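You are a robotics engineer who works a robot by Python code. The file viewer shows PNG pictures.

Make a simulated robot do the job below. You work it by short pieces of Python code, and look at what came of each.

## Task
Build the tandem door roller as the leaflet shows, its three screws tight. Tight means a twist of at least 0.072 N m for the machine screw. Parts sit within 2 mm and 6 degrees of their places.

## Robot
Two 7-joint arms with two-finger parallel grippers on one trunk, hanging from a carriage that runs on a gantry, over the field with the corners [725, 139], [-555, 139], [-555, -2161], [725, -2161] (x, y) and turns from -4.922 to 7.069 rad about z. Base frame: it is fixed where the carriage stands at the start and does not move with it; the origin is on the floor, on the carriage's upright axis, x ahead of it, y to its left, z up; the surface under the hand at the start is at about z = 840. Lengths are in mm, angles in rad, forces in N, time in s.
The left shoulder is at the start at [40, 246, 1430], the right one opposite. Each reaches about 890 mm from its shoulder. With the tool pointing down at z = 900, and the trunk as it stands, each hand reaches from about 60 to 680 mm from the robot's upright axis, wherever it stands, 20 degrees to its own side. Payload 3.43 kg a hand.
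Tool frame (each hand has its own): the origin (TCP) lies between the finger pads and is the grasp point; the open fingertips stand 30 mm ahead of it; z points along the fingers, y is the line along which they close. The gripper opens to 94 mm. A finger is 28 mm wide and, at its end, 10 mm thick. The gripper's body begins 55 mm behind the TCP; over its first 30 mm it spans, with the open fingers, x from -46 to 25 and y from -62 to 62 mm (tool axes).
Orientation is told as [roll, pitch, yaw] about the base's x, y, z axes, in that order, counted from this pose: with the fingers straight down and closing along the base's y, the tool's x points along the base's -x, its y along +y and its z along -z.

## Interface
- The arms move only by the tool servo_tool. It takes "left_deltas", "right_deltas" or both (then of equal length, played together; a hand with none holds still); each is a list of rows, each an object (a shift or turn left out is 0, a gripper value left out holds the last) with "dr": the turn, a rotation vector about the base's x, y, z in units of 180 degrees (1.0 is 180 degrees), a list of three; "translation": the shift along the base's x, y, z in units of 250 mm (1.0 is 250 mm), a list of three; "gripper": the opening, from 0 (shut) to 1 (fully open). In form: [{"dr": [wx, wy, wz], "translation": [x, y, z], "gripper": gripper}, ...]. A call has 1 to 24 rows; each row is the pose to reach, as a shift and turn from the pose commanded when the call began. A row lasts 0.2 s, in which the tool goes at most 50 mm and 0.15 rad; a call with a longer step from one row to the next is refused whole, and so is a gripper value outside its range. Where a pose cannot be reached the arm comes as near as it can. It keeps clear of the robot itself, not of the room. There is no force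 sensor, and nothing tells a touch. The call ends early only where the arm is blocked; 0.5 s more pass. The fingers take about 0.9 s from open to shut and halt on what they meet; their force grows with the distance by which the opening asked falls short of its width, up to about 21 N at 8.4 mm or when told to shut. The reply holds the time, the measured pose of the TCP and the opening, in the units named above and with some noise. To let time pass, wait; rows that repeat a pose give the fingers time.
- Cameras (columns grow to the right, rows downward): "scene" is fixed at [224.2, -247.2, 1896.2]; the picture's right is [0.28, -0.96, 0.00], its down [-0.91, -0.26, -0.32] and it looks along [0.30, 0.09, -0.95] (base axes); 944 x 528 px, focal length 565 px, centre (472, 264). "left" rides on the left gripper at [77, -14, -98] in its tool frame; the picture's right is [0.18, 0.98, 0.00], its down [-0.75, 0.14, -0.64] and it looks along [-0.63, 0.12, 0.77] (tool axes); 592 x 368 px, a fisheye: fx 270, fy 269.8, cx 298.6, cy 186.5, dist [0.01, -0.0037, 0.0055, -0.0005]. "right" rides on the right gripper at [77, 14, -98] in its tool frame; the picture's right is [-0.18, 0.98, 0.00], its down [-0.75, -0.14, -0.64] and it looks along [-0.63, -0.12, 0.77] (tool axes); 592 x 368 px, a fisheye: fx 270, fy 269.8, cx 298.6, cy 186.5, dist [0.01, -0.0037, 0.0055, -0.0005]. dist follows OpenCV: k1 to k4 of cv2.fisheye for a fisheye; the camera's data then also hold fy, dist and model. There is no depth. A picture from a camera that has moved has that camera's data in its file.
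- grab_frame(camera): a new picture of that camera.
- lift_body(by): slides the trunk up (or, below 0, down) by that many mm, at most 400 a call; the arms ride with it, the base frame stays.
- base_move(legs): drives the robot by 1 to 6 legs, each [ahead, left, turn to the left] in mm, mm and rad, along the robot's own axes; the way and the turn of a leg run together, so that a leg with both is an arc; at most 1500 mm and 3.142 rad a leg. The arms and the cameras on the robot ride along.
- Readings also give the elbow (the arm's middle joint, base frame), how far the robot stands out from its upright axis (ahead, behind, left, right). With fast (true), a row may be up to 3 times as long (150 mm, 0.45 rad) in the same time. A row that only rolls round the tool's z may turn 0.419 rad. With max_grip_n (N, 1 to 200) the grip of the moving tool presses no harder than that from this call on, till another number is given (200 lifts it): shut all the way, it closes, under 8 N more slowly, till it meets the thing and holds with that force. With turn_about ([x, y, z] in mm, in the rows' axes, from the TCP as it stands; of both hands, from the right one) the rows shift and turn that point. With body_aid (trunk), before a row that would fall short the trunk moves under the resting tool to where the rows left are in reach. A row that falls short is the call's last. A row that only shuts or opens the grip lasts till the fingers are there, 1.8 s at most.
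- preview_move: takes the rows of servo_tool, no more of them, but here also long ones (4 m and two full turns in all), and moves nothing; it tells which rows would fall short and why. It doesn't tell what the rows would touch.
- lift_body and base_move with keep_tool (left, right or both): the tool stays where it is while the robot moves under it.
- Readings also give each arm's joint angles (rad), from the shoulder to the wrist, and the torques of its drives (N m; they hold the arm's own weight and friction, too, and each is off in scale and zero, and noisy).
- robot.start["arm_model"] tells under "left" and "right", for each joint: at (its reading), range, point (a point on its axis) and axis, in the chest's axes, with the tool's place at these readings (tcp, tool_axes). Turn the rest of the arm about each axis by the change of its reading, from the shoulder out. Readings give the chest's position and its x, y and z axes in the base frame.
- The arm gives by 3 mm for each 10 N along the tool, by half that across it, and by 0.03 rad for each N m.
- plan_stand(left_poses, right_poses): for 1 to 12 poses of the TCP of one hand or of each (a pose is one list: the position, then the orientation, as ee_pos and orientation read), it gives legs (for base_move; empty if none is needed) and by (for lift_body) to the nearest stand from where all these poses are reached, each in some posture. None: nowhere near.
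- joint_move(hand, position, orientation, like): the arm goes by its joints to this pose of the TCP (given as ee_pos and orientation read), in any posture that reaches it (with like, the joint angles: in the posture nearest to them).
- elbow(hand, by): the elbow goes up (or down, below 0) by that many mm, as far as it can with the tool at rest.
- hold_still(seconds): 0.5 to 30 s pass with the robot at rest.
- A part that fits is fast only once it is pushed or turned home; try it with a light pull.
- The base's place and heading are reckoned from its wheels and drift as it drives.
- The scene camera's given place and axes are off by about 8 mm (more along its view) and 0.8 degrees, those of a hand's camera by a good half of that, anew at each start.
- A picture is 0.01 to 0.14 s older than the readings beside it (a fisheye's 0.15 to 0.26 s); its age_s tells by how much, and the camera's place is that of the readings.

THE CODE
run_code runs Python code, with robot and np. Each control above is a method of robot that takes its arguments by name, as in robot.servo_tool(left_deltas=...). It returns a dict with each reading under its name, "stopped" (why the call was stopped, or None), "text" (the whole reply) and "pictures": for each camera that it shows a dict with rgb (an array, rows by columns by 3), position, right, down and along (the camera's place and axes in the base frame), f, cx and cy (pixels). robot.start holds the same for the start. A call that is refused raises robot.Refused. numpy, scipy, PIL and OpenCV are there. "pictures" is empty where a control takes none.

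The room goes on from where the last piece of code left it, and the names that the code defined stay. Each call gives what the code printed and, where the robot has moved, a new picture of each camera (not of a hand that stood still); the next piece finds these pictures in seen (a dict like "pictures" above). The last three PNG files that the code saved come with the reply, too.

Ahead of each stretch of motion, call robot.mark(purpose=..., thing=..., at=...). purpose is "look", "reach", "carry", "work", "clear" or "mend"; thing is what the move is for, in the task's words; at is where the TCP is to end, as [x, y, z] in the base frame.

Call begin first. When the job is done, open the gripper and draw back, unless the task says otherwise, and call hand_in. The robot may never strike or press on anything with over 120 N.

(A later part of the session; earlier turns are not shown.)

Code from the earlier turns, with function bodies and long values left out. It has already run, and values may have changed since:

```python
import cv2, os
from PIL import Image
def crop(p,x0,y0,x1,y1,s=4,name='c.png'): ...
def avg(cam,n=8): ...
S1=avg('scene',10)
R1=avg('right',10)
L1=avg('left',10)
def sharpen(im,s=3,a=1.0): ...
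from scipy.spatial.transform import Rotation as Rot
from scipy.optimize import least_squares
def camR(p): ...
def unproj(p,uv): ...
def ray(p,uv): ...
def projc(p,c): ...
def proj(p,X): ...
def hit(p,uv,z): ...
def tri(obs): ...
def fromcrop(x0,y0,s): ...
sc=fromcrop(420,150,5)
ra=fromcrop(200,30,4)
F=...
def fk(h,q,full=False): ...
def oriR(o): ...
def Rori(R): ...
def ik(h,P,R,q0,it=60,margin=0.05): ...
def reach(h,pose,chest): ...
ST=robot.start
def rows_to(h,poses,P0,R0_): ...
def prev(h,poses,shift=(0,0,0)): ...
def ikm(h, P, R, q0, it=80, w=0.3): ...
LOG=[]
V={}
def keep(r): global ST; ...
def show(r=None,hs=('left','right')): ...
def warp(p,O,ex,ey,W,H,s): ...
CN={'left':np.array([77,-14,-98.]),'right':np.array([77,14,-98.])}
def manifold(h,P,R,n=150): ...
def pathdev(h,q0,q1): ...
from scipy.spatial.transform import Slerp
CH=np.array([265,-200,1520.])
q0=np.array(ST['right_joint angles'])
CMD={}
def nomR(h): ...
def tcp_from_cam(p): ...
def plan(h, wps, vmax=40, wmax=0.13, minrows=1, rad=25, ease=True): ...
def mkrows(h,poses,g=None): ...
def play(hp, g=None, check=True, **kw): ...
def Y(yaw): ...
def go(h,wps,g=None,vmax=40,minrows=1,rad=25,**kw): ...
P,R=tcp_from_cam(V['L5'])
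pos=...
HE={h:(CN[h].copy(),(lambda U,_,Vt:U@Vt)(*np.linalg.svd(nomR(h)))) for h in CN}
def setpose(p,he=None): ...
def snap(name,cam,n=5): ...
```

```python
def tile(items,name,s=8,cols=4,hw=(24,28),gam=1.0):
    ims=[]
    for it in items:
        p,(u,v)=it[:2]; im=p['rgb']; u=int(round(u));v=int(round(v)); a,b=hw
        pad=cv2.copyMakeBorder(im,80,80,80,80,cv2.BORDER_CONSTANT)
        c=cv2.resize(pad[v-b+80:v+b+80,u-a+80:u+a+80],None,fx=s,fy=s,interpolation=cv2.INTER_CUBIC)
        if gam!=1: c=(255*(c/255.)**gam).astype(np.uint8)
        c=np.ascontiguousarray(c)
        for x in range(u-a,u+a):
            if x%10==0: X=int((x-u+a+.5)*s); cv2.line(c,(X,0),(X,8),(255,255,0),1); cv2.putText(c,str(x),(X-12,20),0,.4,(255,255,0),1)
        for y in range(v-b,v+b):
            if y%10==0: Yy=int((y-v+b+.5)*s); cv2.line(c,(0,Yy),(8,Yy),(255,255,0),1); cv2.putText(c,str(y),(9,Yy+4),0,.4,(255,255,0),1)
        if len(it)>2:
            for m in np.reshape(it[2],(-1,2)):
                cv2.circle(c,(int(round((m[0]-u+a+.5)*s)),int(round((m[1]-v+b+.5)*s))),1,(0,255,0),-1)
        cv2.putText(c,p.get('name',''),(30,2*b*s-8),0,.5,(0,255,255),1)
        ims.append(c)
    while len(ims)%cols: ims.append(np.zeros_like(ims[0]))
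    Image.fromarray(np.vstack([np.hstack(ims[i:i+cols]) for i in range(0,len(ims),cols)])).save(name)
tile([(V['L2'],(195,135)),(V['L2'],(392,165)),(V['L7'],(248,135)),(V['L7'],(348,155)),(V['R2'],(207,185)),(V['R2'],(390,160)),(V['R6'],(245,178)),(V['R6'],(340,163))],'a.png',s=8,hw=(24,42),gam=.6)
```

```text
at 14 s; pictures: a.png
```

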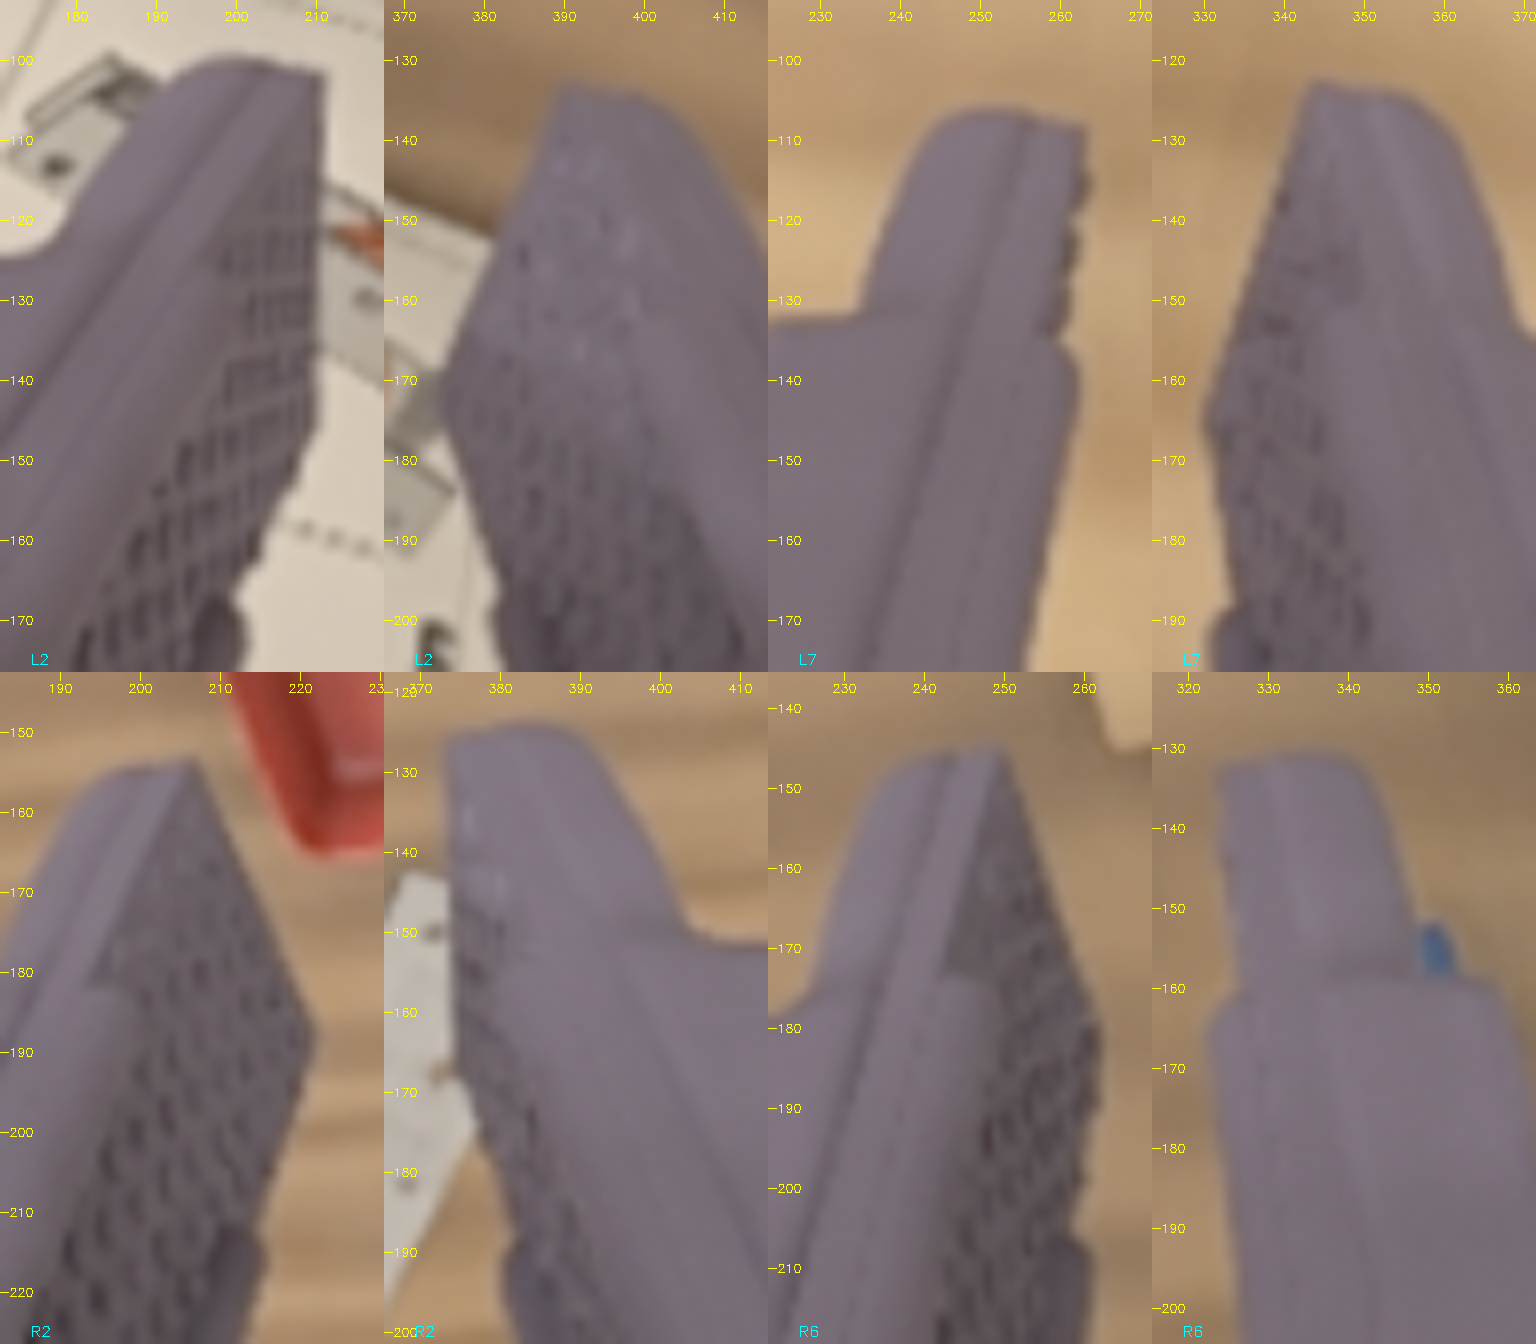

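```python
c27=fromcrop(0,0,2.7)
OBS={}
def addobs(view,d,f=lambda u,v:np.array([u,v],float),sig=0.6):
    for k,uv in d.items(): OBS[(view,k)]=(f(*uv),sig)
S1['cam']='scene'; S1['name']='S1'; V['S1']=S1; S1g=(S1['position'].copy(),camR(S1))
for k,o in F.items():
    for c,uv in o.items(): OBS[({'s':'S1','r':'R1','l':'L1'}[c],k)]=(uv,0.5)
addobs('S1',dict(aR=(482,667),cov_m=(1159,184),cov_a2=(1219,130),cov_h2=(1308,93)),sc)
addobs('R2',dict(hR=(1266,148),aR=(1318,119),hM=(1362,114),aL=(1401,125),hL=(1437,155),jigFR=(1228,67),jigBR=(1225,189),jigFL=(1472,89),jigBL=(1458,192),wheelA=(1510,177),b3c=(1189,343),b3b=(1229,339),b3a=(1267,336),b2b=(1361,325),b2a=(1390,324),blue_b=(1146,279),blue_a=(1164,273),wash3=(1586,292),wash4=(1560,351),axle2=(1105,256),sp2=(1218,255),cov_h2=(935,554),cov_a2=(973,524),cov_m=(995,491),boardBR=(1476,280)),c27)
addobs('L2',dict(wash3=(1278,150),wash4=(1214,249),sp3=(979,137),scr3=(867,40),b2a=(695,11),cov_h1=(145,101),cov_a1=(156,170),cov_m=(155,224),cov_a2=(145,269),cov_h2=(124,304),boardBL=(1370,169)),c27)
addobs('R6',dict(hR=(1148,206),aR=(1271,136),hM=(1371,124),aL=(1452,146),hL=(1515,208),jigFR=(1036,26),jigBR=(1051,305),jigBL=(1542,277),axle2=(801,449),sp2=(1060,417),b3b=(1089,553),b3a=(1164,541),b2b=(1346,503),b2a=(1398,494),scr2=(1491,424),scr3=(1512,488),cov_h1=(712,644),boardBR=(1539,406)),c27)
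addobs('L7',dict(wash2=(905,211),wash1=(768,522),wheelA=(296,425),axle1=(798,408),hL=(56,382),jigFL=(59,254),jigBL=(125,452),b2a=(203,612),b2b=(157,599),scr2=(207,580),boardFR=(260,14),boardFL=(1220,157)),c27)
addobs('R5',dict(hR=(417,38),aR=(448,14),hM=(477,11),aL=(501,18),hL=(524,40),jigBR=(393,58),jigBL=(533,57),axle2=(324,101),b2b=(487,129),b2a=(499,127),cov_h1=(290,177),cov_a1=(296,198),wheelA=(562,48),wash4=(587,138)),sig=1.2)
addobs('L5',dict(wash2=(339,94),wash1=(296,188),wheelA=(144,157),axle1=(307,153),jigFL=(63,99),jigBL=(81,155),hL=(49,138)),sig=1.2)
FO=[('left',94,-1,1,(210.9,101.7),.4),('left',94,-1,-1,(210.5,145.5),1.2),('left',94,1,1,(390,132.7),.4),('left',94,1,-1,(374.3,171.5),1.2),('left',39.9,-1,1,(263.3,108.3),.4),('left',39.9,1,1,(343.3,122.4),.4),('left',39.9,1,-1,(329.7,165),1.2),
('right',94.2,-1,1,(206.8,153.2),.4),('right',94.2,-1,-1,(222.1,188),1.2),('right',94.2,1,1,(372.8,126.2),.4),('right',94.2,1,-1,(374.2,166),1.5),('right',39.7,-1,1,(249.8,144.7),.4),('right',39.7,-1,-1,(262.5,182),1.2),('right',39.7,1,1,(323.3,132.8),.4)]
HE0={h:(HE[h][0].copy(),HE[h][1].copy()) for h in HE}
INT0={k:V['L1'][k] for k in ['f','fy','cx','cy','dist','model']}
STAND=lambda n:{'1':0,'2':1}.get(n[1:],2)
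PT={}
from scipy.sparse import lil_matrix
def BA(sp=0.3,sr=0.0007,sf=1e-5,verbose=True,views=None):
    global HE,BAR
    from collections import Counter
    obs={k:v for k,v in OBS.items() if views is None or k[0] in views}
    cnt=Counter(k[1] for k in obs); obs={k:v for k,v in obs.items() if cnt[k[1]]>=2}
    names=sorted({k[1] for k in obs}); vs=sorted({k[0] for k in obs})
    for n in names:
        if n not in PT: PT[n]=tri([(V[k[0]],v[0]) for k,v in obs.items() if k[1]==n])[0]
    # params: 2x6 hand-eye, 2x3 intr, 2x6 stands, 4 finger, 3 right-arm offset, 6 per view, points
    o_v=12+6+12+4+3; o_p=o_v+6*len(vs)
    x0=np.zeros(o_p+3*len(names)); x0[o_p:]=np.concatenate([PT[n] for n in names])
    byv={v:[(names.index(k[1]),o[0],o[1]) for k,o in obs.items() if k[0]==v] for v in vs}
    byv={v:(np.array([a[0] for a in l]),np.array([a[1] for a in l]),np.array([a[2] for a in l])) for v,l in byv.items()}
    def he(x): return {h:(HE0[h][0]+x[6*i:6*i+3],HE0[h][1]@Rot.from_rotvec(x[6*i+3:6*i+6]/300).as_matrix()) for i,h in enumerate(['left','right'])}
    def intr(x,h):
        i=12+3*(h=='right'); d=dict(INT0); d['f']*=1+x[i]/270; d['fy']*=1+x[i]/270; d['cx']+=x[i+1]; d['cy']+=x[i+2]; return d
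    def vpose(x,j,H):
        p=V[vs[j]]; d=x[o_v+6*j:o_v+6*j+6]; dR=Rot.from_rotvec(d[3:]/300).as_matrix()
        if p['cam']=='scene': return S1g[0]+d[:3],dR@S1g[1],p,None
        R=dR@oriR(p['ori']); P=p['ee']+d[:3]+(x[34:37] if p['cam']=='right' else 0); s=STAND(vs[j])
        if s<2:
            e=x[18+6*s:24+6*s]; Rs=Rot.from_rotvec(e[3:]/300).as_matrix(); P=p['chest']+Rs@(P-p['chest'])+e[:3]; R=Rs@R
        t,Rc=H[p['cam']]; return P+R@t,R@Rc,intr(x,p['cam']),(P,R)
    def res(x):
        H=he(x); X=x[o_p:].reshape(-1,3); out=[]
        for j,v in enumerate(vs):
            c,R,I,_=vpose(x,j,H); idx,uv,sg=byv[v]
            out.append(((projc(I,(X[idx]-c)@R)-uv)/sg[:,None]).ravel())
        for h,w,sy,sx,uv,sg in FO:
            t,Rc=H[h]; Xf=np.array([sx*(12+x[30]),sy*(w/2+x[31]),30+(x[32] if sx>0 else x[33])])
            out.append((projc(intr(x,h),(Xf-t)@Rc)-uv)/sg)
        pr=np.r_[np.tile([8,8,8,6,6,6],2),np.tile([sf*270,sf*270,sf*270],2),np.tile([4,4,.7,.2,.2,1.5],2),3,.5,.5,.5,1,1,1]
        out.append(x[:o_v]/pr)
        for j,v in enumerate(vs):
            out.append(x[o_v+6*j:o_v+6*j+6]/(np.array([12,12,16,6,6,6]) if v[0]=='S' else np.array([sp]*3+[sr*300]*3)))
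        return np.concatenate(out)
    s=least_squares(res,x0,loss='soft_l1',f_scale=2,max_nfev=30); x=s.x; HE=he(x)
    for i,n in enumerate(names): PT[n]=x[o_p+3*i:o_p+3*i+3]
    cov=np.linalg.inv(s.jac.T@s.jac); sd=np.sqrt(np.diag(cov))
    for p in V.values():
        if p['cam']!='scene' and p['name'] not in vs: setpose(p)
    for j,v in enumerate(vs):
        c,R,I,T=vpose(x,j,HE); p=V[v]; p['position']=c; p['right'],p['down'],p['along']=R.T.copy(); p['tcp']=T
        idx,uv,sg=byv[v]; e=projc(I,(x[o_p:].reshape(-1,3)[idx]-c)@R)-uv
        if verbose: print(v,len(idx),'rms',np.sqrt((e**2).mean()).round(2),'d',x[o_v+6*j:o_v+6*j+6],[(names[i],ee.round(1).tolist()) for i,ee,g in zip(idx,e,sg) if np.abs(ee).max()>3*g])
    print('HE L',x[:6],sd[:6]);print('HE R',x[6:12],sd[6:12]);print('intr',x[12:18],'stands',x[18:30]);print('finger',x[30:34],'Roff',x[34:37])
    BAR=x; r=res(x); n0=sum(2*len(b[0]) for b in byv.values()); print('finger res',r[n0:n0+2*len(FO)],'cost',s.cost)
BA()
for k,v in PT.items(): print(k,v,end='; ')
```

```text
L1 22 rms 0.17 d [-0.08 -0.03  0.05 -0.06  0.03  0.03] []
L2 11 rms 0.21 d [-0.06  0.03  0.12  0.05  0.03 -0.04] []
L5 7 rms 3.8 d [ 1.21 -0.06  0.35 -0.07 -0.12  0.11] [('jigBL', [-0.4, 10.8]), ('hL', [7.2, 4.8])]
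L7 12 rms 0.25 d [-0.52  0.09 -0.54  0.07  0.05 -0.04] []
R1 36 rms 0.21 d [ 0.07  0.03 -0.04 -0.03  0.   -0.08] []
R2 25 rms 0.2 d [ 0.06 -0.05 -0.04 -0.1  -0.01 -0.01] []
R5 14 rms 1.74 d [ 0.06  0.29  0.27  0.25 -0.02 -0.09] [('hR', [0.4, -5.4])]
R6 18 rms 0.25 d [-0.22 -0.31 -0.26 -0.06  0.03  0.12] []
S1 43 rms 0.19 d [ 8.51  3.35 -2.11 -1.41  3.42 -2.78] []
HE L [-5.85 -0.39  3.89 -4.16  2.26 -1.76] [0.73 0.48 0.89 1.39 0.85 0.51]
HE R [ 7.85  6.65  0.04 -1.33 -0.53  0.24] [0.65 0.37 0.88 0.8  0.59 0.52]
intr [-0. -0. -0.  0. -0. -0.] stands [-0.63 -0.02  0.1  -0.06  0.02  0.17  0.7  -2.79  0.44 -0.   -0.06  0.04]
finger [ 1.5   0.71  0.11 -0.12] Roff [-0.21 -0.41 -0.92]
finger res [ 0.28 -1.05 -0.42  0.2  -0.04  0.45 -0.85  0.08  0.25  0.12 -0.35  0.41  0.11 -0.78 -0.56  0.79  0.1   0.17  0.01 -1.19 -0.04 -0.2   0.64  0.81  0.13  0.01
 -0.   -0.29] cost 95.83295713969298
aL [ 534.69 -175.11  872.1 ]; aR [ 534.49 -247.42  872.4 ]; axle1 [527.42 121.2  872.43]; axle2 [ 622.9  -392.1   864.31]; b2a [ 695.28 -134.91  854.19]; b2b [ 694.68 -166.68  854.88]; b3a [ 695.32 -259.3   858.08]; b3b [ 695.43 -291.45  857.83]; b3c [ 695.55 -323.51  857.71]; blue_a [ 642.15 -345.26  854.33]; blue_b [ 645.71 -358.28  854.03]; boardBL [664.06 214.77 846.49]; boardBR [664.66 -34.94 845.48]; boardFL [443.87 214.65 845.73]; boardFR [444.95 -35.98 845.67]; brush1 [405.08 154.71 858.43]; brush2 [ 408.98 -192.29  853.74]; bush1 [399.54  72.14 848.16]; bush2 [ 418.3  -248.74  847.15]; cov_a1 [ 782.71 -454.28  841.17]; cov_a2 [ 848.95 -483.4   840.99]; cov_h1 [ 740.26 -456.18  840.87]; cov_h2 [ 876.12 -516.21  840.72]; cov_m [ 818.08 -464.33  840.51]; hL [ 553.76 -136.92  872.47]; hM [ 529.76 -211.14  872.26]; hR [ 554.18 -285.12  871.6 ]; jigBL [ 580.2  -109.49  872.25]; jigBR [ 579.91 -314.11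  873.04]; jigFL [ 504.13 -109.48  872.26]; jigFR [ 504.33 -313.75  872.39]; scr1 [ 441.92 -169.98  866.33]; scr2 [ 651.66 -103.37  866.31]; scr3 [693.93 -63.93 866.53]; sp1 [417.41  33.73 854.93]; sp2 [ 631.85 -305.38  853.91]; sp3 [725.31  -4.86 854.92]; wash1 [582.48 122.08 854.07]; wash2 [481.27 138.22 849.1 ]; wash3 [679.68 153.43 841.37]; wash4 [743.71 140.28 841.45]; wheelA [568.81 -33.03 857.65]; wheelB [580.33  48.35 858.29];
at 14 s; pictures: none, as the robot has not moved
```

```python
from scipy.ndimage import map_coordinates, gaussian_filter1d
def samp(p,X):
    uv=proj(p,X); im=p['rgb'].astype(np.float32)
    return np.stack([map_coordinates(im[...,c],[uv[...,1],uv[...,0]],order=3,mode='nearest') for c in range(3)],-1)
def circfit(p,C,r,sign,w=(.33,.33,.33),win=None,fixr=False,angs=None,it=3):
    # sign +1: brighter outside, -1: darker outside, 0 any
    C=np.array(C,float); px=np.linalg.norm(C-p['position'])/p['f']; win=win or max(2*px,0.8)
    a=np.linspace(0,2*np.pi,72,endpoint=False) if angs is None else np.asarray(angs)
    D=np.stack([np.cos(a),np.sin(a),0*a],-1)
    for k in range(it):
        rr=np.linspace(max(r-win,0.05),r+win,61); S=samp(p,C+D[:,None]*rr[None,:,None])
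        if sign==0: G=np.linalg.norm(np.gradient(gaussian_filter1d(S,2,axis=1),axis=1),axis=-1)
        else: G=sign*np.gradient(gaussian_filter1d(S@np.array(w),2,axis=1),axis=1)
        i=G.argmax(1); g=G.max(1); Wt=np.clip(G-0.6*g[:,None],0,None)*(np.abs(np.arange(61)[None]-i[:,None])<15)
        e=(Wt*rr).sum(1)/np.maximum(Wt.sum(1),1e-9); ok=(i>1)&(i<59)&(g>0.3*np.median(g))
        E=C+D*e[:,None]
        if ok.sum()<8: return None
        f=lambda x:np.linalg.norm(E[ok,:2]-x[:2],axis=1)-(r if fixr else x[2])
        s=least_squares(f,[C[0],C[1],r],loss='cauchy',f_scale=0.25*px); C[:2]=s.x[:2]
        if not fixr: r=s.x[2]
    rs=f(s.x); return dict(C=C,r=r,mad=np.median(np.abs(rs))/px,n=ok.sum(),E=E[ok],px=px,inl=(np.abs(rs)<.5*px).sum()/len(a))
def top(p,C,W=40,s=10,H=None,gam=1.0,marks=None):
    H=H or W; C=np.asarray(C,float)
    im=warp(p,C+np.array([H/2,W/2,0]),[0,-1,0],[-1,0,0],W,H,s)
    if gam!=1: im=(255*(im/255.)**gam).astype(np.uint8)
    im=np.ascontiguousarray(im); st=5 if W<=60 else (10 if W<=130 else 20)
    for y in range(int(np.ceil((C[1]-W/2)/st))*st,int(C[1]+W/2)+1,st):
        u=int((C[1]+W/2-y)*s); cv2.line(im,(u,0),(u,7),(255,255,0),1); cv2.putText(im,str(y),(u-14,18),0,.35,(255,255,0),1)
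    for x in range(int(np.ceil((C[0]-H/2)/st))*st,int(C[0]+H/2)+1,st):
        v=int((C[0]+H/2-x)*s); cv2.line(im,(0,v),(7,v),(255,255,0),1); cv2.putText(im,str(x),(8,v+4),0,.35,(255,255,0),1)
    if marks is not None:
        for m in np.reshape(marks,(-1,3)):
            m=hit(p,proj(p,m),C[2]); cv2.circle(im,(int(round((C[1]+W/2-m[1])*s)),int(round((C[0]+H/2-m[0])*s))),1,(0,255,0),-1)
    cv2.putText(im,p['name']+' z%.1f'%C[2],(40,im.shape[0]-8),0,.45,(0,255,255),1)
    return im
def grid(ims,name,cols=4):
    ims=list(ims)
    while len(ims)%cols: ims.append(np.zeros_like(ims[0]))
    Image.fromarray(np.vstack([np.hstack(ims[i:i+cols]) for i in range(0,len(ims),cols)])).save(name)
FT={'aL':(3.1,1),'aR':(3.1,1),'hL':(1.8,1),'hR':(1.8,1),'hM':(1.8,1),'b2a':(3.2,1),'b2b':(3.2,1),'b3a':(2.2,1),'b3b':(2.2,1),'b3c':(2.2,1),'cov_a1':(3.2,1),'cov_a2':(3.2,1),'cov_h1':(2.2,1),'cov_h2':(2.2,1),'cov_m':(2.2,1),'wash2':(10,-1),'wash3':(10,-1),'wash4':(10,-1)}
def autoobs(vn,names=None,verbose=True):
    p=V[vn]; out=[]
    for n in names or FT:
        r,sg=FT[n]; uv=proj(p,PT[n])
        if not(6<uv[0]<p['rgb'].shape[1]-6 and 4<uv[1]<p['rgb'].shape[0]-4) or np.hypot(uv[0]-p['cx'],uv[1]-p['cy'])>288 and p['cam']!='scene': continue
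        c=circfit(p,PT[n],r,sg)
        if c is None: continue
        d=np.linalg.norm(c['C']-PT[n])/c['px']
        if c['inl']>.75 and abs(c['r']-r)<max(.5,.5*c['px']) and d<2.5 and c['mad']<.15:
            OBS[(vn,n)]=(proj(p,c['C']),0.2); out.append('%s r%.2f d%.1f'%(n,c['r'],d))
    if verbose: print(vn,out)
for k in [('L5','jigBL'),('L5','hL'),('R5','hR'),('L5','jigFL')]: OBS.pop(k)
for k in [k for k in OBS if k[0]=='R5']: OBS.pop(k)
for vn in ['L1','L2','L5','L6','L7','R1','R2','R4','R5','R6']: autoobs(vn)
BA()
grid([top(V['R6'],[542,-212,872],200,7.5,70),top(V['R5'],[542,-212,872],200,7.5,70)],'a.png',1)
grid([top(V['L7'],PT['axle1']),top(V['L6'],PT['axle1']),top(V['R6'],PT['axle2']),top(V['R5'],PT['axle2']),top(V['L7'],PT['wash1']),top(V['L1'],PT['wash1']),top(V['L7'],PT['wheelA'],50,8),top(V['L6'],[405,155,853])],'b.png',4)
```

```text
L1 ['hL r1.95 d0.3', 'b2a r3.75 d0.2', 'b2b r3.67 d0.2', 'b3a r2.26 d0.1', 'b3b r2.31 d0.1', 'b3c r2.54 d0.2', 'cov_a1 r3.65 d0.1', 'cov_a2 r3.82 d0.3', 'cov_h2 r3.25 d0.7']
L2 ['cov_a1 r3.95 d0.2', 'cov_a2 r3.62 d0.4', 'cov_h1 r2.39 d0.2', 'cov_h2 r2.52 d0.2', 'cov_m r2.26 d0.2']
L5 ['aL r3.69 d1.3', 'hL r1.88 d1.6', 'b2a r3.56 d1.3', 'b2b r3.54 d1.9']
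L6 ['aL r3.66 d2.4', 'hL r2.00 d2.4', 'b2b r3.80 d1.8']
L7 ['hL r2.03 d0.4', 'b2a r3.70 d0.8', 'b2b r3.67 d0.2']
R1 ['aL r3.58 d0.1', 'hL r1.99 d0.4', 'hR r2.20 d0.0', 'hM r2.07 d0.2', 'b2a r4.06 d1.8', 'b3a r2.96 d0.0', 'b3b r2.10 d0.4', 'cov_a1 r3.71 d0.4', 'cov_a2 r3.35 d0.6', 'cov_h2 r3.23 d0.7', 'cov_m r3.22 d0.1']
R2 ['aL r3.64 d0.1', 'aR r3.85 d0.2', 'hL r1.99 d0.3', 'hR r2.09 d0.3', 'hM r2.04 d0.2', 'b2a r3.72 d0.1', 'b2b r3.59 d0.5', 'b3a r2.39 d0.3', 'b3b r2.42 d0.1', 'b3c r2.28 d0.4', 'cov_a2 r3.32 d0.2', 'cov_h1 r2.30 d0.2', 'cov_h2 r3.14 d0.3', 'cov_m r2.82 d0.1']
R4 ['b2a r3.91 d1.3', 'b2b r3.64 d1.2', 'b3a r2.33 d1.3', 'b3b r2.23 d1.2', 'b3c r2.13 d1.1', 'cov_a1 r4.09 d1.1', 'cov_a2 r3.73 d1.2', 'cov_h1 r2.39 d1.2', 'cov_h2 r2.41 d0.9', 'cov_m r2.47 d1.2']
R5 ['hL r2.00 d2.0', 'hR r2.08 d1.3', 'hM r2.06 d1.5', 'b2a r3.88 d1.4', 'b2b r3.93 d1.7', 'b3a r2.48 d0.9', 'b3b r2.24 d0.6', 'cov_a2 r3.80 d0.8', 'cov_h1 r2.21 d0.3', 'cov_m r2.35 d0.7']
R6 ['hL r2.14 d0.1', 'hR r2.29 d0.3', 'hM r2.24 d0.0', 'b3a r2.52 d0.4', 'b3b r2.31 d0.4', 'cov_h1 r2.15 d0.6']
L1 24 rms 0.18 d [-0.02  0.07 -0.19  0.09  0.08  0.09] []
L2 11 rms 0.25 d [ 0.11 -0.05 -0.32  0.19  0.04  0.13] []
L5 8 rms 0.3 d [ 1.47 -0.04  0.83 -0.4  -0.44  0.57] []
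L6 3 rms 0.19 d [-0.43  0.26 -0.75  0.46  0.17 -0.17] []
L7 12 rms 0.39 d [-0.31  0.19 -1.06  0.1   0.05  0.04] []
R1 41 rms 0.28 d [-0.12 -0.01  0.27 -0.19 -0.29 -0.1 ] [('b2a', [1.5, -0.8])]
R2 26 rms 0.18 d [ 0.25 -0.34  0.1  -0.29 -0.42 -0.05] []
R4 10 rms 0.13 d [-0.03 -0.38 -0.   -0.5  -0.03  0.15] []
R5 10 rms 0.12 d [ 0.28  0.31  0.72  0.76 -0.01 -1.08] []
R6 18 rms 0.22 d [-0.6  -0.02 -0.44 -0.23 -0.09  0.34] []
S1 43 rms 0.42 d [ 0.24 -0.22 -1.09 -0.61  1.4  -2.45] []
HE L [-6.18 -0.76  2.15 -3.    2.84 -1.27] [0.64 0.4  1.05 0.84 0.67 0.44]
HE R [5.47 5.25 1.59 0.55 0.27 0.2 ] [0.79 0.52 1.32 0.55 0.58 0.41]
intr [ 0. -0.  0. -0.  0. -0.] stands [-0.09  0.16  0.06 -0.3  -0.07  0.16  1.11 -0.92 -0.47 -0.57 -0.27 -0.29]
finger [ 1.33  0.87 -0.78 -0.55] Roff [-0.7  -0.42  1.12]
finger res [ 0.89 -0.46 -0.09 -0.47 -0.29  0.56 -0.79 -0.72  0.28  0.56  0.13  0.78  0.4  -1.54 -3.87  1.84 -0.76  0.49  7.44 -1.72  1.63 -0.33 -0.22  1.36 -0.06  0.21
  4.97 -0.62] cost 181.42073990753983
at 14 s; pictures: a.png, b.png
```

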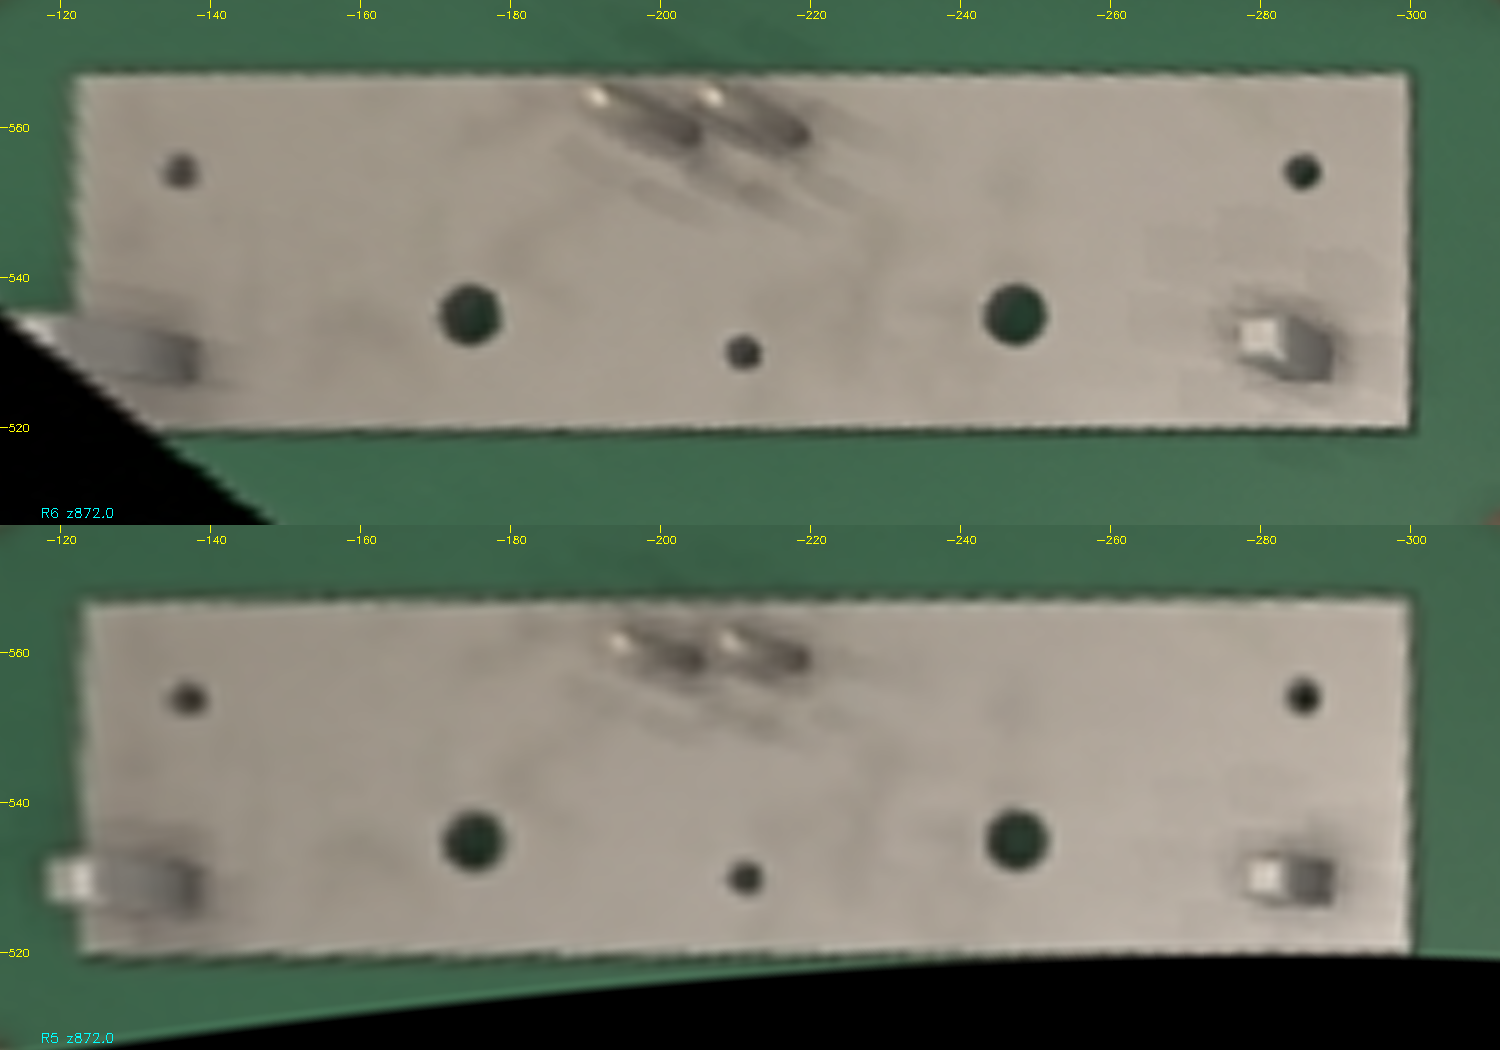

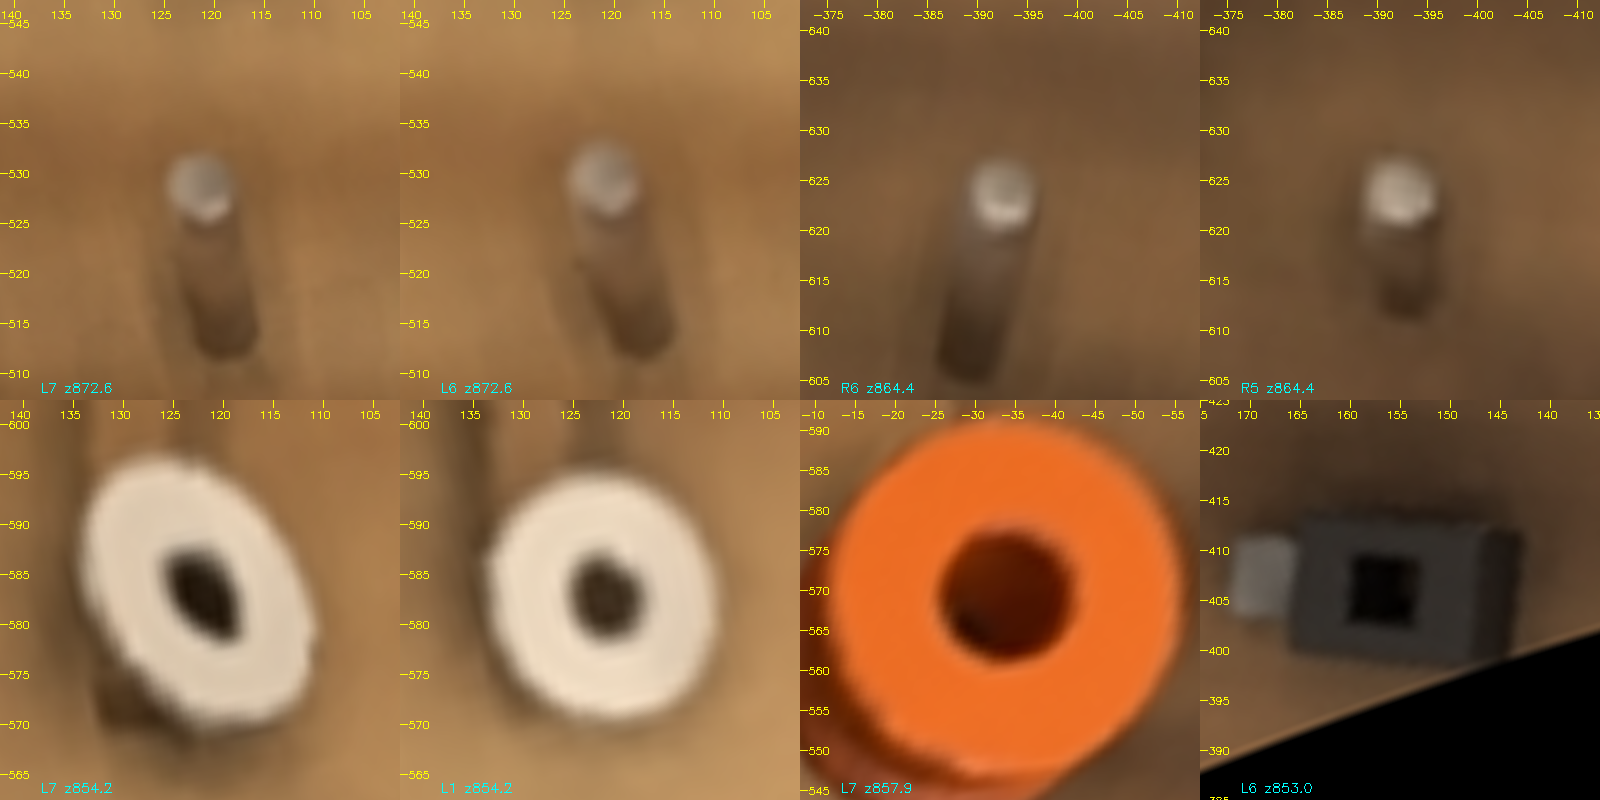

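```python
def BA(sp=0.5,sr=0.0012,sf=1e-5,verbose=True,views=None,nfev=60):
    global HE,BAR,BAV
    from collections import Counter
    obs={k:v for k,v in OBS.items() if views is None or k[0] in views}
    cnt=Counter(k[1] for k in obs); obs={k:v for k,v in obs.items() if cnt[k[1]]>=2}
    names=sorted({k[1] for k in obs}); vs=sorted({k[0] for k in obs})
    for n in names:
        if n not in PT: PT[n]=tri([(V[k[0]],v[0]) for k,v in obs.items() if k[1]==n])[0]
    o_v=12+6+12+4+3; o_p=o_v+6*len(vs)
    x0=np.zeros(o_p+3*len(names)); P0=np.array([PT[n] for n in names]); x0[:o_v]=BAR[:o_v]
    for j,v in enumerate(vs):
        if v in BAV: x0[o_v+6*j:o_v+6*j+6]=BAV[v]
    byv={v:[(names.index(k[1]),o[0],o[1]) for k,o in obs.items() if k[0]==v] for v in vs}
    byv={v:(np.array([a[0] for a in l]),np.array([a[1] for a in l]),np.array([a[2] for a in l])) for v,l in byv.items()}
    rv=lambda r:cv2.Rodrigues(np.asarray(r,float)/300)[0]
    RO={v:oriR(V[v]['ori']) for v in vs if v[0]!='S'}
    def he(x): return {h:(HE0[h][0]+x[6*i:6*i+3],HE0[h][1]@rv(x[6*i+3:6*i+6])) for i,h in enumerate(['left','right'])}
    def intr(x,h):
        i=12+3*(h=='right'); d=dict(INT0); d['f']*=1+x[i]/270; d['fy']*=1+x[i]/270; d['cx']+=x[i+1]; d['cy']+=x[i+2]; return d
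    def vpose(x,j,H):
        p=V[vs[j]]; d=x[o_v+6*j:o_v+6*j+6]; dR=rv(d[3:])
        if p['cam']=='scene': return S1g[0]+d[:3],dR@S1g[1],p,None
        R=dR@RO[vs[j]]; P=p['ee']+d[:3]+(x[34:37] if p['cam']=='right' else 0); s=STAND(vs[j])
        if s<2:
            e=x[18+6*s:24+6*s]; Rs=rv(e[3:]); P=p['chest']+Rs@(P-p['chest'])+e[:3]; R=Rs@R
        t,Rc=H[p['cam']]; return P+R@t,R@Rc,intr(x,p['cam']),(P,R)
    pr=np.r_[np.tile([8,8,8,6,6,6],2),np.tile([sf*270,sf*270,sf*270],2),np.tile([4,4,.7,.2,.2,1.5],2),3,.5,.5,.5,1,1,1]
    def rview(x,j,H):
        c,R,I,_=vpose(x,j,H); idx,uv,sg=byv[vs[j]]; X=P0+x[o_p:].reshape(-1,3)
        return ((projc(I,(X[idx]-c)@R)-uv)/sg[:,None]).ravel()
    def rfin(x,H):
        out=[]
        for h,w,sy,sx,uv,sg in FO:
            t,Rc=H[h]; Xf=np.array([sx*(12+x[30]),sy*(w/2+x[31]),30+(x[32] if sx>0 else x[33])])
            out.append((projc(intr(x,h),(Xf-t)@Rc)-uv)/sg)
        return np.concatenate(out)
    prv=np.concatenate([pr]+[np.array([12,12,16,6,6,6]) if v[0]=='S' else np.array([sp]*3+[sr*300]*3)*V[v].get('loose',1) for v in vs])
    off=np.r_[0,np.cumsum([2*len(byv[v][0]) for v in vs])]; n0=off[-1]; n1=n0+2*len(FO)
    def res(x):
        H=he(x); return np.concatenate([rview(x,j,H) for j in range(len(vs))]+[rfin(x,H),x[:o_p]/prv])
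    def jac(x,r0):
        J=np.zeros((len(r0),len(x))); e=1e-4; H=he(x)
        for i in range(o_v):
            y=x.copy();y[i]+=e; J[:,i]=(res(y)-r0)/e
        for j in range(len(vs)):
            a,b=off[j],off[j+1]
            for k in range(6):
                y=x.copy();i=o_v+6*j+k;y[i]+=e; J[a:b,i]=(rview(y,j,H)-r0[a:b])/e; J[n1+i,i]=1/prv[i]
            idx=byv[vs[j]][0]
            for k in range(3):
                y=x.copy();y[o_p+k::3]+=e; J[np.arange(a,b),o_p+3*np.repeat(idx,2)+k]=(rview(y,j,H)-r0[a:b])/e
        return J
    x=x0
    for it in range(nfev):
        r=res(x); J=jac(x,r); w=1/np.sqrt(1+(r/2.5)**2); w[n1:]=1
        A=(J.T*w)@J; dx=-np.linalg.solve(A+1e-6*np.eye(len(x)),(J.T*w)@r); x=x+dx
        if np.abs(dx).max()<0.01: break
    HE=he(x); sd=np.sqrt(np.diag(np.linalg.inv(A))); X=P0+x[o_p:].reshape(-1,3)
    for i,n in enumerate(names): PT[n]=X[i]
    for p in V.values():
        if p['cam']!='scene' and p['name'] not in vs: setpose(p); p['tcp']=(p['ee'].copy(),oriR(p['ori']))
    for j,v in enumerate(vs):
        c,R,I,T=vpose(x,j,HE); p=V[v]; p['position']=c; p['right'],p['down'],p['along']=R.T.copy(); p['tcp']=T; BAV[v]=x[o_v+6*j:o_v+6*j+6]
        idx,uv,sg=byv[v]; e=projc(I,(X[idx]-c)@R)-uv
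        if verbose is True or (verbose and v in verbose): print(v,len(idx),'rms',np.sqrt((e**2).mean()).round(2),'d',BAV[v],[(names[i],ee.round(1).tolist()) for i,ee,g in zip(idx,e,sg) if np.abs(ee).max()>3*g])
    print('it',it,'HE L',x[:6],sd[:6]);print('HE R',x[6:12],sd[6:12]);print('finger',x[30:34],'Roff',x[34:37],'intr',x[12:18])
    BAR=x; r=res(x)
    if verbose is True: print('finger res',r[n0:n1],'cost',(r**2).sum())
BAV={}
OBS.pop(('R1','b2a'))
FT.update(aL=(3.7,1),aR=(3.7,1),hL=(2.1,1),hR=(2.1,1),hM=(2.1,1),b2a=(3.7,1),b2b=(3.7,1),cov_a1=(3.7,1),cov_a2=(3.7,1),wash2=(11.3,-1),wash3=(11.3,-1),wash4=(11.3,-1))
V['L5']['loose']=2.5
BA(verbose=False)
for vn in ['L1','L2','L4','L5','L6','L7','R2','R4','R5','R6']: autoobs(vn)
BA()
for k,v in PT.items(): print(k,v,end='; ')
```

```text
it 3 HE L [-6.58 -0.13  3.53 -2.36  1.97 -1.6 ] [0.58 0.38 0.83 0.9  0.66 0.45]
HE R [ 7.09  6.66 -0.4   0.32 -0.76 -0.02] [0.59 0.33 0.85 0.63 0.56 0.4 ]
finger [ 1.47  0.7   0.08 -0.09] Roff [ 0.72  0.08 -0.2 ] intr [-0. -0. -0.  0. -0. -0.]
L1 ['hL r1.96 d0.1', 'b2a r3.74 d0.1', 'b2b r3.67 d0.1', 'b3a r2.26 d0.1', 'b3b r2.31 d0.2', 'b3c r2.53 d0.1', 'cov_a1 r3.64 d0.0', 'cov_a2 r3.79 d0.2', 'cov_h2 r3.23 d0.2']
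L2 ['cov_a1 r3.94 d0.1', 'cov_a2 r3.60 d0.1', 'cov_h1 r2.38 d0.1', 'cov_h2 r2.50 d0.1', 'cov_m r2.25 d0.0']
L4 ['cov_a2 r3.86 d0.2', 'cov_h2 r2.30 d0.3', 'cov_m r2.39 d0.4', 'wash4 r12.19 d0.3']
L5 ['aL r3.70 d0.0', 'hL r1.89 d0.0', 'b2a r3.56 d0.0', 'b2b r3.56 d0.1']
L6 ['aL r3.62 d0.0', 'hL r1.98 d0.2', 'b2a r3.72 d0.2', 'b2b r3.78 d0.2']
L7 ['hL r2.03 d0.1', 'b2a r3.70 d0.1', 'b2b r3.65 d0.1']
R2 ['aL r3.63 d0.0', 'aR r3.85 d0.0', 'hL r1.98 d0.0', 'hR r2.08 d0.1', 'hM r2.04 d0.0', 'b2a r3.70 d0.1', 'b2b r3.58 d0.1', 'b3a r2.38 d0.2', 'b3b r2.41 d0.0', 'b3c r2.27 d0.1', 'cov_a2 r3.29 d0.2', 'cov_h1 r2.28 d0.1', 'cov_h2 r3.12 d0.2', 'cov_m r2.80 d0.2', 'wash4 r12.43 d0.2']
R4 ['b2a r3.90 d0.1', 'b2b r3.63 d0.1', 'b3a r2.32 d0.1', 'b3b r2.21 d0.0', 'b3c r2.12 d0.1', 'cov_a1 r4.06 d0.1', 'cov_a2 r3.70 d0.2', 'cov_h1 r2.37 d0.2', 'cov_h2 r2.39 d0.2', 'cov_m r2.45 d0.1']
R5 ['aL r3.90 d0.1', 'aR r4.01 d0.0', 'hL r2.01 d0.3', 'hR r2.08 d0.1', 'hM r2.06 d0.0', 'b2a r3.88 d0.2', 'b2b r3.94 d0.1', 'b3a r2.47 d0.1', 'b3b r2.23 d0.2', 'cov_a1 r3.95 d0.2', 'cov_a2 r3.76 d0.2', 'cov_h1 r2.19 d0.2', 'cov_m r2.33 d0.2']
R6 ['aL r3.98 d0.2', 'aR r4.06 d0.1', 'hL r2.13 d0.2', 'hR r2.27 d0.0', 'hM r2.24 d0.0', 'b2a r3.96 d0.0', 'b2b r4.03 d0.2', 'b3a r2.50 d0.1', 'b3b r2.29 d0.1', 'cov_a1 r3.99 d0.3', 'cov_h1 r2.13 d0.2']
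L1 24 rms 0.16 d [-0.06 -0.02  0.11 -0.12  0.09  0.07] []
L2 11 rms 0.2 d [-0.17 -0.11  0.27  0.06  0.1  -0.13] []
L4 4 rms 0.08 d [-0.08 -0.06 -0.17 -0.02  0.01 -0.05] []
L5 8 rms 0.26 d [ 2.39 -0.39  1.42 -0.48 -0.7   0.46] []
L6 4 rms 0.1 d [-0.29  0.3  -0.24  0.13  0.01  0.07] []
L7 12 rms 0.16 d [-0.01 -0.04 -0.19 -0.03 -0.09  0.13] []
R1 40 rms 0.19 d [ 0.07  0.02  0.07 -0.12 -0.06 -0.11] []
R2 26 rms 0.18 d [ 0.2   0.07 -0.05 -0.23 -0.18  0.05] []
R4 10 rms 0.09 d [-0.22 -0.1  -0.01 -0.19  0.11  0.49] []
R5 13 rms 0.08 d [ 0.45  0.31  0.57  0.88  0.25 -1.1 ] []
R6 19 rms 0.21 d [-0.29 -0.33 -0.58 -0.24 -0.14  0.52] []
S1 43 rms 0.19 d [13.59  3.1  -1.36 -1.37  4.68 -2.67] []
it 2 HE L [-6.5  -0.1   3.61 -2.57  1.91 -1.7 ] [0.52 0.36 0.81 0.67 0.62 0.38]
HE R [ 7.15  6.65 -0.36  0.19 -0.72 -0.11] [0.57 0.33 0.84 0.55 0.55 0.38]
finger [ 1.47  0.7   0.08 -0.09] Roff [ 0.83 -0.06 -0.03] intr [-0. -0. -0.  0. -0. -0.]
finger res [ 0.27 -0.96 -0.41  0.23  0.08  0.54 -0.75  0.16  0.21  0.2  -0.42  0.47  0.15 -0.72 -0.54  0.6   0.05  0.14 -0.06 -1.14 -0.05 -0.18  0.69  0.67  0.09 -0.01
 -0.08 -0.3 ] cost 120.92578953848316
aL [ 535.06 -175.2   873.28]; aR [ 535.14 -247.23  873.27]; axle1 [527.65 120.91 873.16]; axle2 [ 623.09 -391.63  865.39]; b2a [ 695.02 -135.19  854.85]; b2b [ 694.9  -167.21  854.85]; b3a [ 695.03 -259.26  859.  ]; b3b [ 695.21 -291.44  858.89]; b3c [ 695.25 -323.19  858.64]; blue_a [ 641.99 -345.04  855.67]; blue_b [ 645.54 -358.03  855.38]; boardBL [664.05 214.29 846.72]; boardBR [664.55 -35.2  845.88]; boardFL [444.17 213.98 846.84]; boardFR [445.26 -36.06 846.71]; brush1 [405.45 154.14 859.92]; brush2 [ 409.37 -192.43  855.79]; bush1 [399.89  71.64 849.8 ]; bush2 [ 418.64 -248.77  849.31]; cov_a1 [ 781.84 -453.4   842.54]; cov_a2 [ 847.76 -482.61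  842.6 ]; cov_h1 [ 739.49 -455.33  842.39]; cov_h2 [ 874.7  -515.32  842.45]; cov_m [ 816.82 -463.36  842.42]; hL [ 554.05 -137.17  873.21]; hM [ 530.13 -211.33  873.34]; hR [ 554.17 -285.24  873.19]; jigBL [ 580.45 -109.49  873.21]; jigBR [ 580.23 -313.95  874.15]; jigFL [ 504.61 -109.57  873.33]; jigFR [ 504.95 -313.62  873.5 ]; scr1 [ 442.29 -170.15  868.18]; scr2 [ 651.7  -103.5   866.67]; scr3 [693.82 -64.09 866.79]; sp1 [417.77  33.28 856.54]; sp2 [ 631.72 -305.29  855.14]; sp3 [725.2   -5.04 855.08]; wash1 [582.62 121.76 854.44]; wash2 [481.49 137.78 850.23]; wash3 [679.57 153.   841.68]; wash4 [743.78 140.   841.29]; wheelA [568.95 -33.05 858.67]; wheelB [580.43  48.06 858.96];
at 14 s; pictures: none, as the robot has not moved
```

```python
print('strip',tri([(V['R6'],c27(747,390)),(V['R5'],(308.5,84.5)),(V['R2'],c27(1077,224)),(V['R1'],ra(415,568))]))
for vn,n in [('L7','axle1'),('L6','axle1'),('R6','axle2'),('R5','axle2')]:
    c=circfit(V[vn],PT[n],3.3,-1,w=(0,0,1)); print(vn,c['C'],c['r'],c['mad'],c['inl']); OBS[(vn,n)]=(proj(V[vn],c['C']),0.3)
for r in LOG:
    if 'cmd' in r: print({h:np.array(r[h+'_ee_pos'])-r['cmd'][h][0] for h in r['cmd']})
print(V['L7']['tcp'][0]-CMD['left'][0],V['R6']['tcp'][0]-CMD['right'][0])
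```

```text
strip (array([ 604.71, -405.85,  854.78]), [array([-0.3, -0.1]), array([ 0.1, -0.3]), array([0. , 0.3]), array([-0., -0.])])
L7 [528.45 121.16 873.16] 3.183026916442494 0.15211830777914426 0.8055555555555556
L6 [528.66 120.76 873.16] 3.4030652588075863 0.135175897774986 0.8611111111111112
R6 [ 623.88 -391.84  865.39] 3.0658587555999537 0.094180385683657 1.0
R5 [ 623.61 -391.48  865.39] 3.098911392299581 0.15832782047143057 1.0
{'left': array([-0.9,  0.5,  0. ])}
{'left': array([-0.3,  0.8,  1.4]), 'right': array([0.2, 0.5, 0.7])}
[-0.31  0.76  1.21] [0.74 0.11 0.09]
at 14 s; pictures: none, as the robot has not moved
```

```python
def settle_tail(poses,k=2):
    # finish with ever smaller steps so that the arm is at rest when read
    a,b=poses[-2] if len(poses)>1 else poses[-1],poses[-1]
    return poses[:-1]+[(b[0]+(a[0]-b[0])*0.25,b[1])]+[b]
A=lambda *a:np.array(a,float)
robot.mark(purpose='reach',thing='axle pins',at=[528.5,121,889])
pl=plan('left',[(A(528.8,120.3,915),Y(0)),(A(528.8,120.3,887.8),Y(0))],vmax=15,rad=10)
pr_=plan('right',[(A(623.2,-391.9,915),Y(0)),(A(623.2,-391.9,882.5),Y(0))],vmax=22,rad=15)
play({'left':settle_tail(pl),'right':settle_tail(pr_)},{'left':22,'right':22}); show()
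snap('L8','left');snap('R7','right')
def tool2w(p,x): P,R=p.get('tcp') or (p['ee'],oriR(p['ori'])); return P+np.asarray(x,float)@R.T
def axis_marks(p,zs=(10,15,20,25,30,35,40)): return proj(p,tool2w(p,[[0,0,z] for z in zs]))
tile([(V['L8'],(298,150),axis_marks(V['L8'])),(V['R7'],(290,170),axis_marks(V['R7']))],'a.png',s=8,cols=2,hw=(48,55),gam=.7)
```

```text
t 15.6 stopped None chest [265.7, -200.7, 1519.7]
  left [530.4, 120.5, 887.8] [0.0, -0.002, 0.005] w 22.0 q [-0.407, 0.014, 0.274, 1.717, -0.461, -1.295, 0.199] tau [0.43, 2.48, 0.61, 7.77, 0.23, -0.33, 0.07]
  right [622.8, -392.6, 883.0] [-0.003, 0.0, 0.003] w 21.8 q [0.998, 0.538, -2.007, 1.454, -0.778, -0.401, 2.433] tau [16.03, 0.35, 5.97, 1.86, -0.06, 0.26, 0.03]
at 16 s; pictures: scene, right, left, a.png
```

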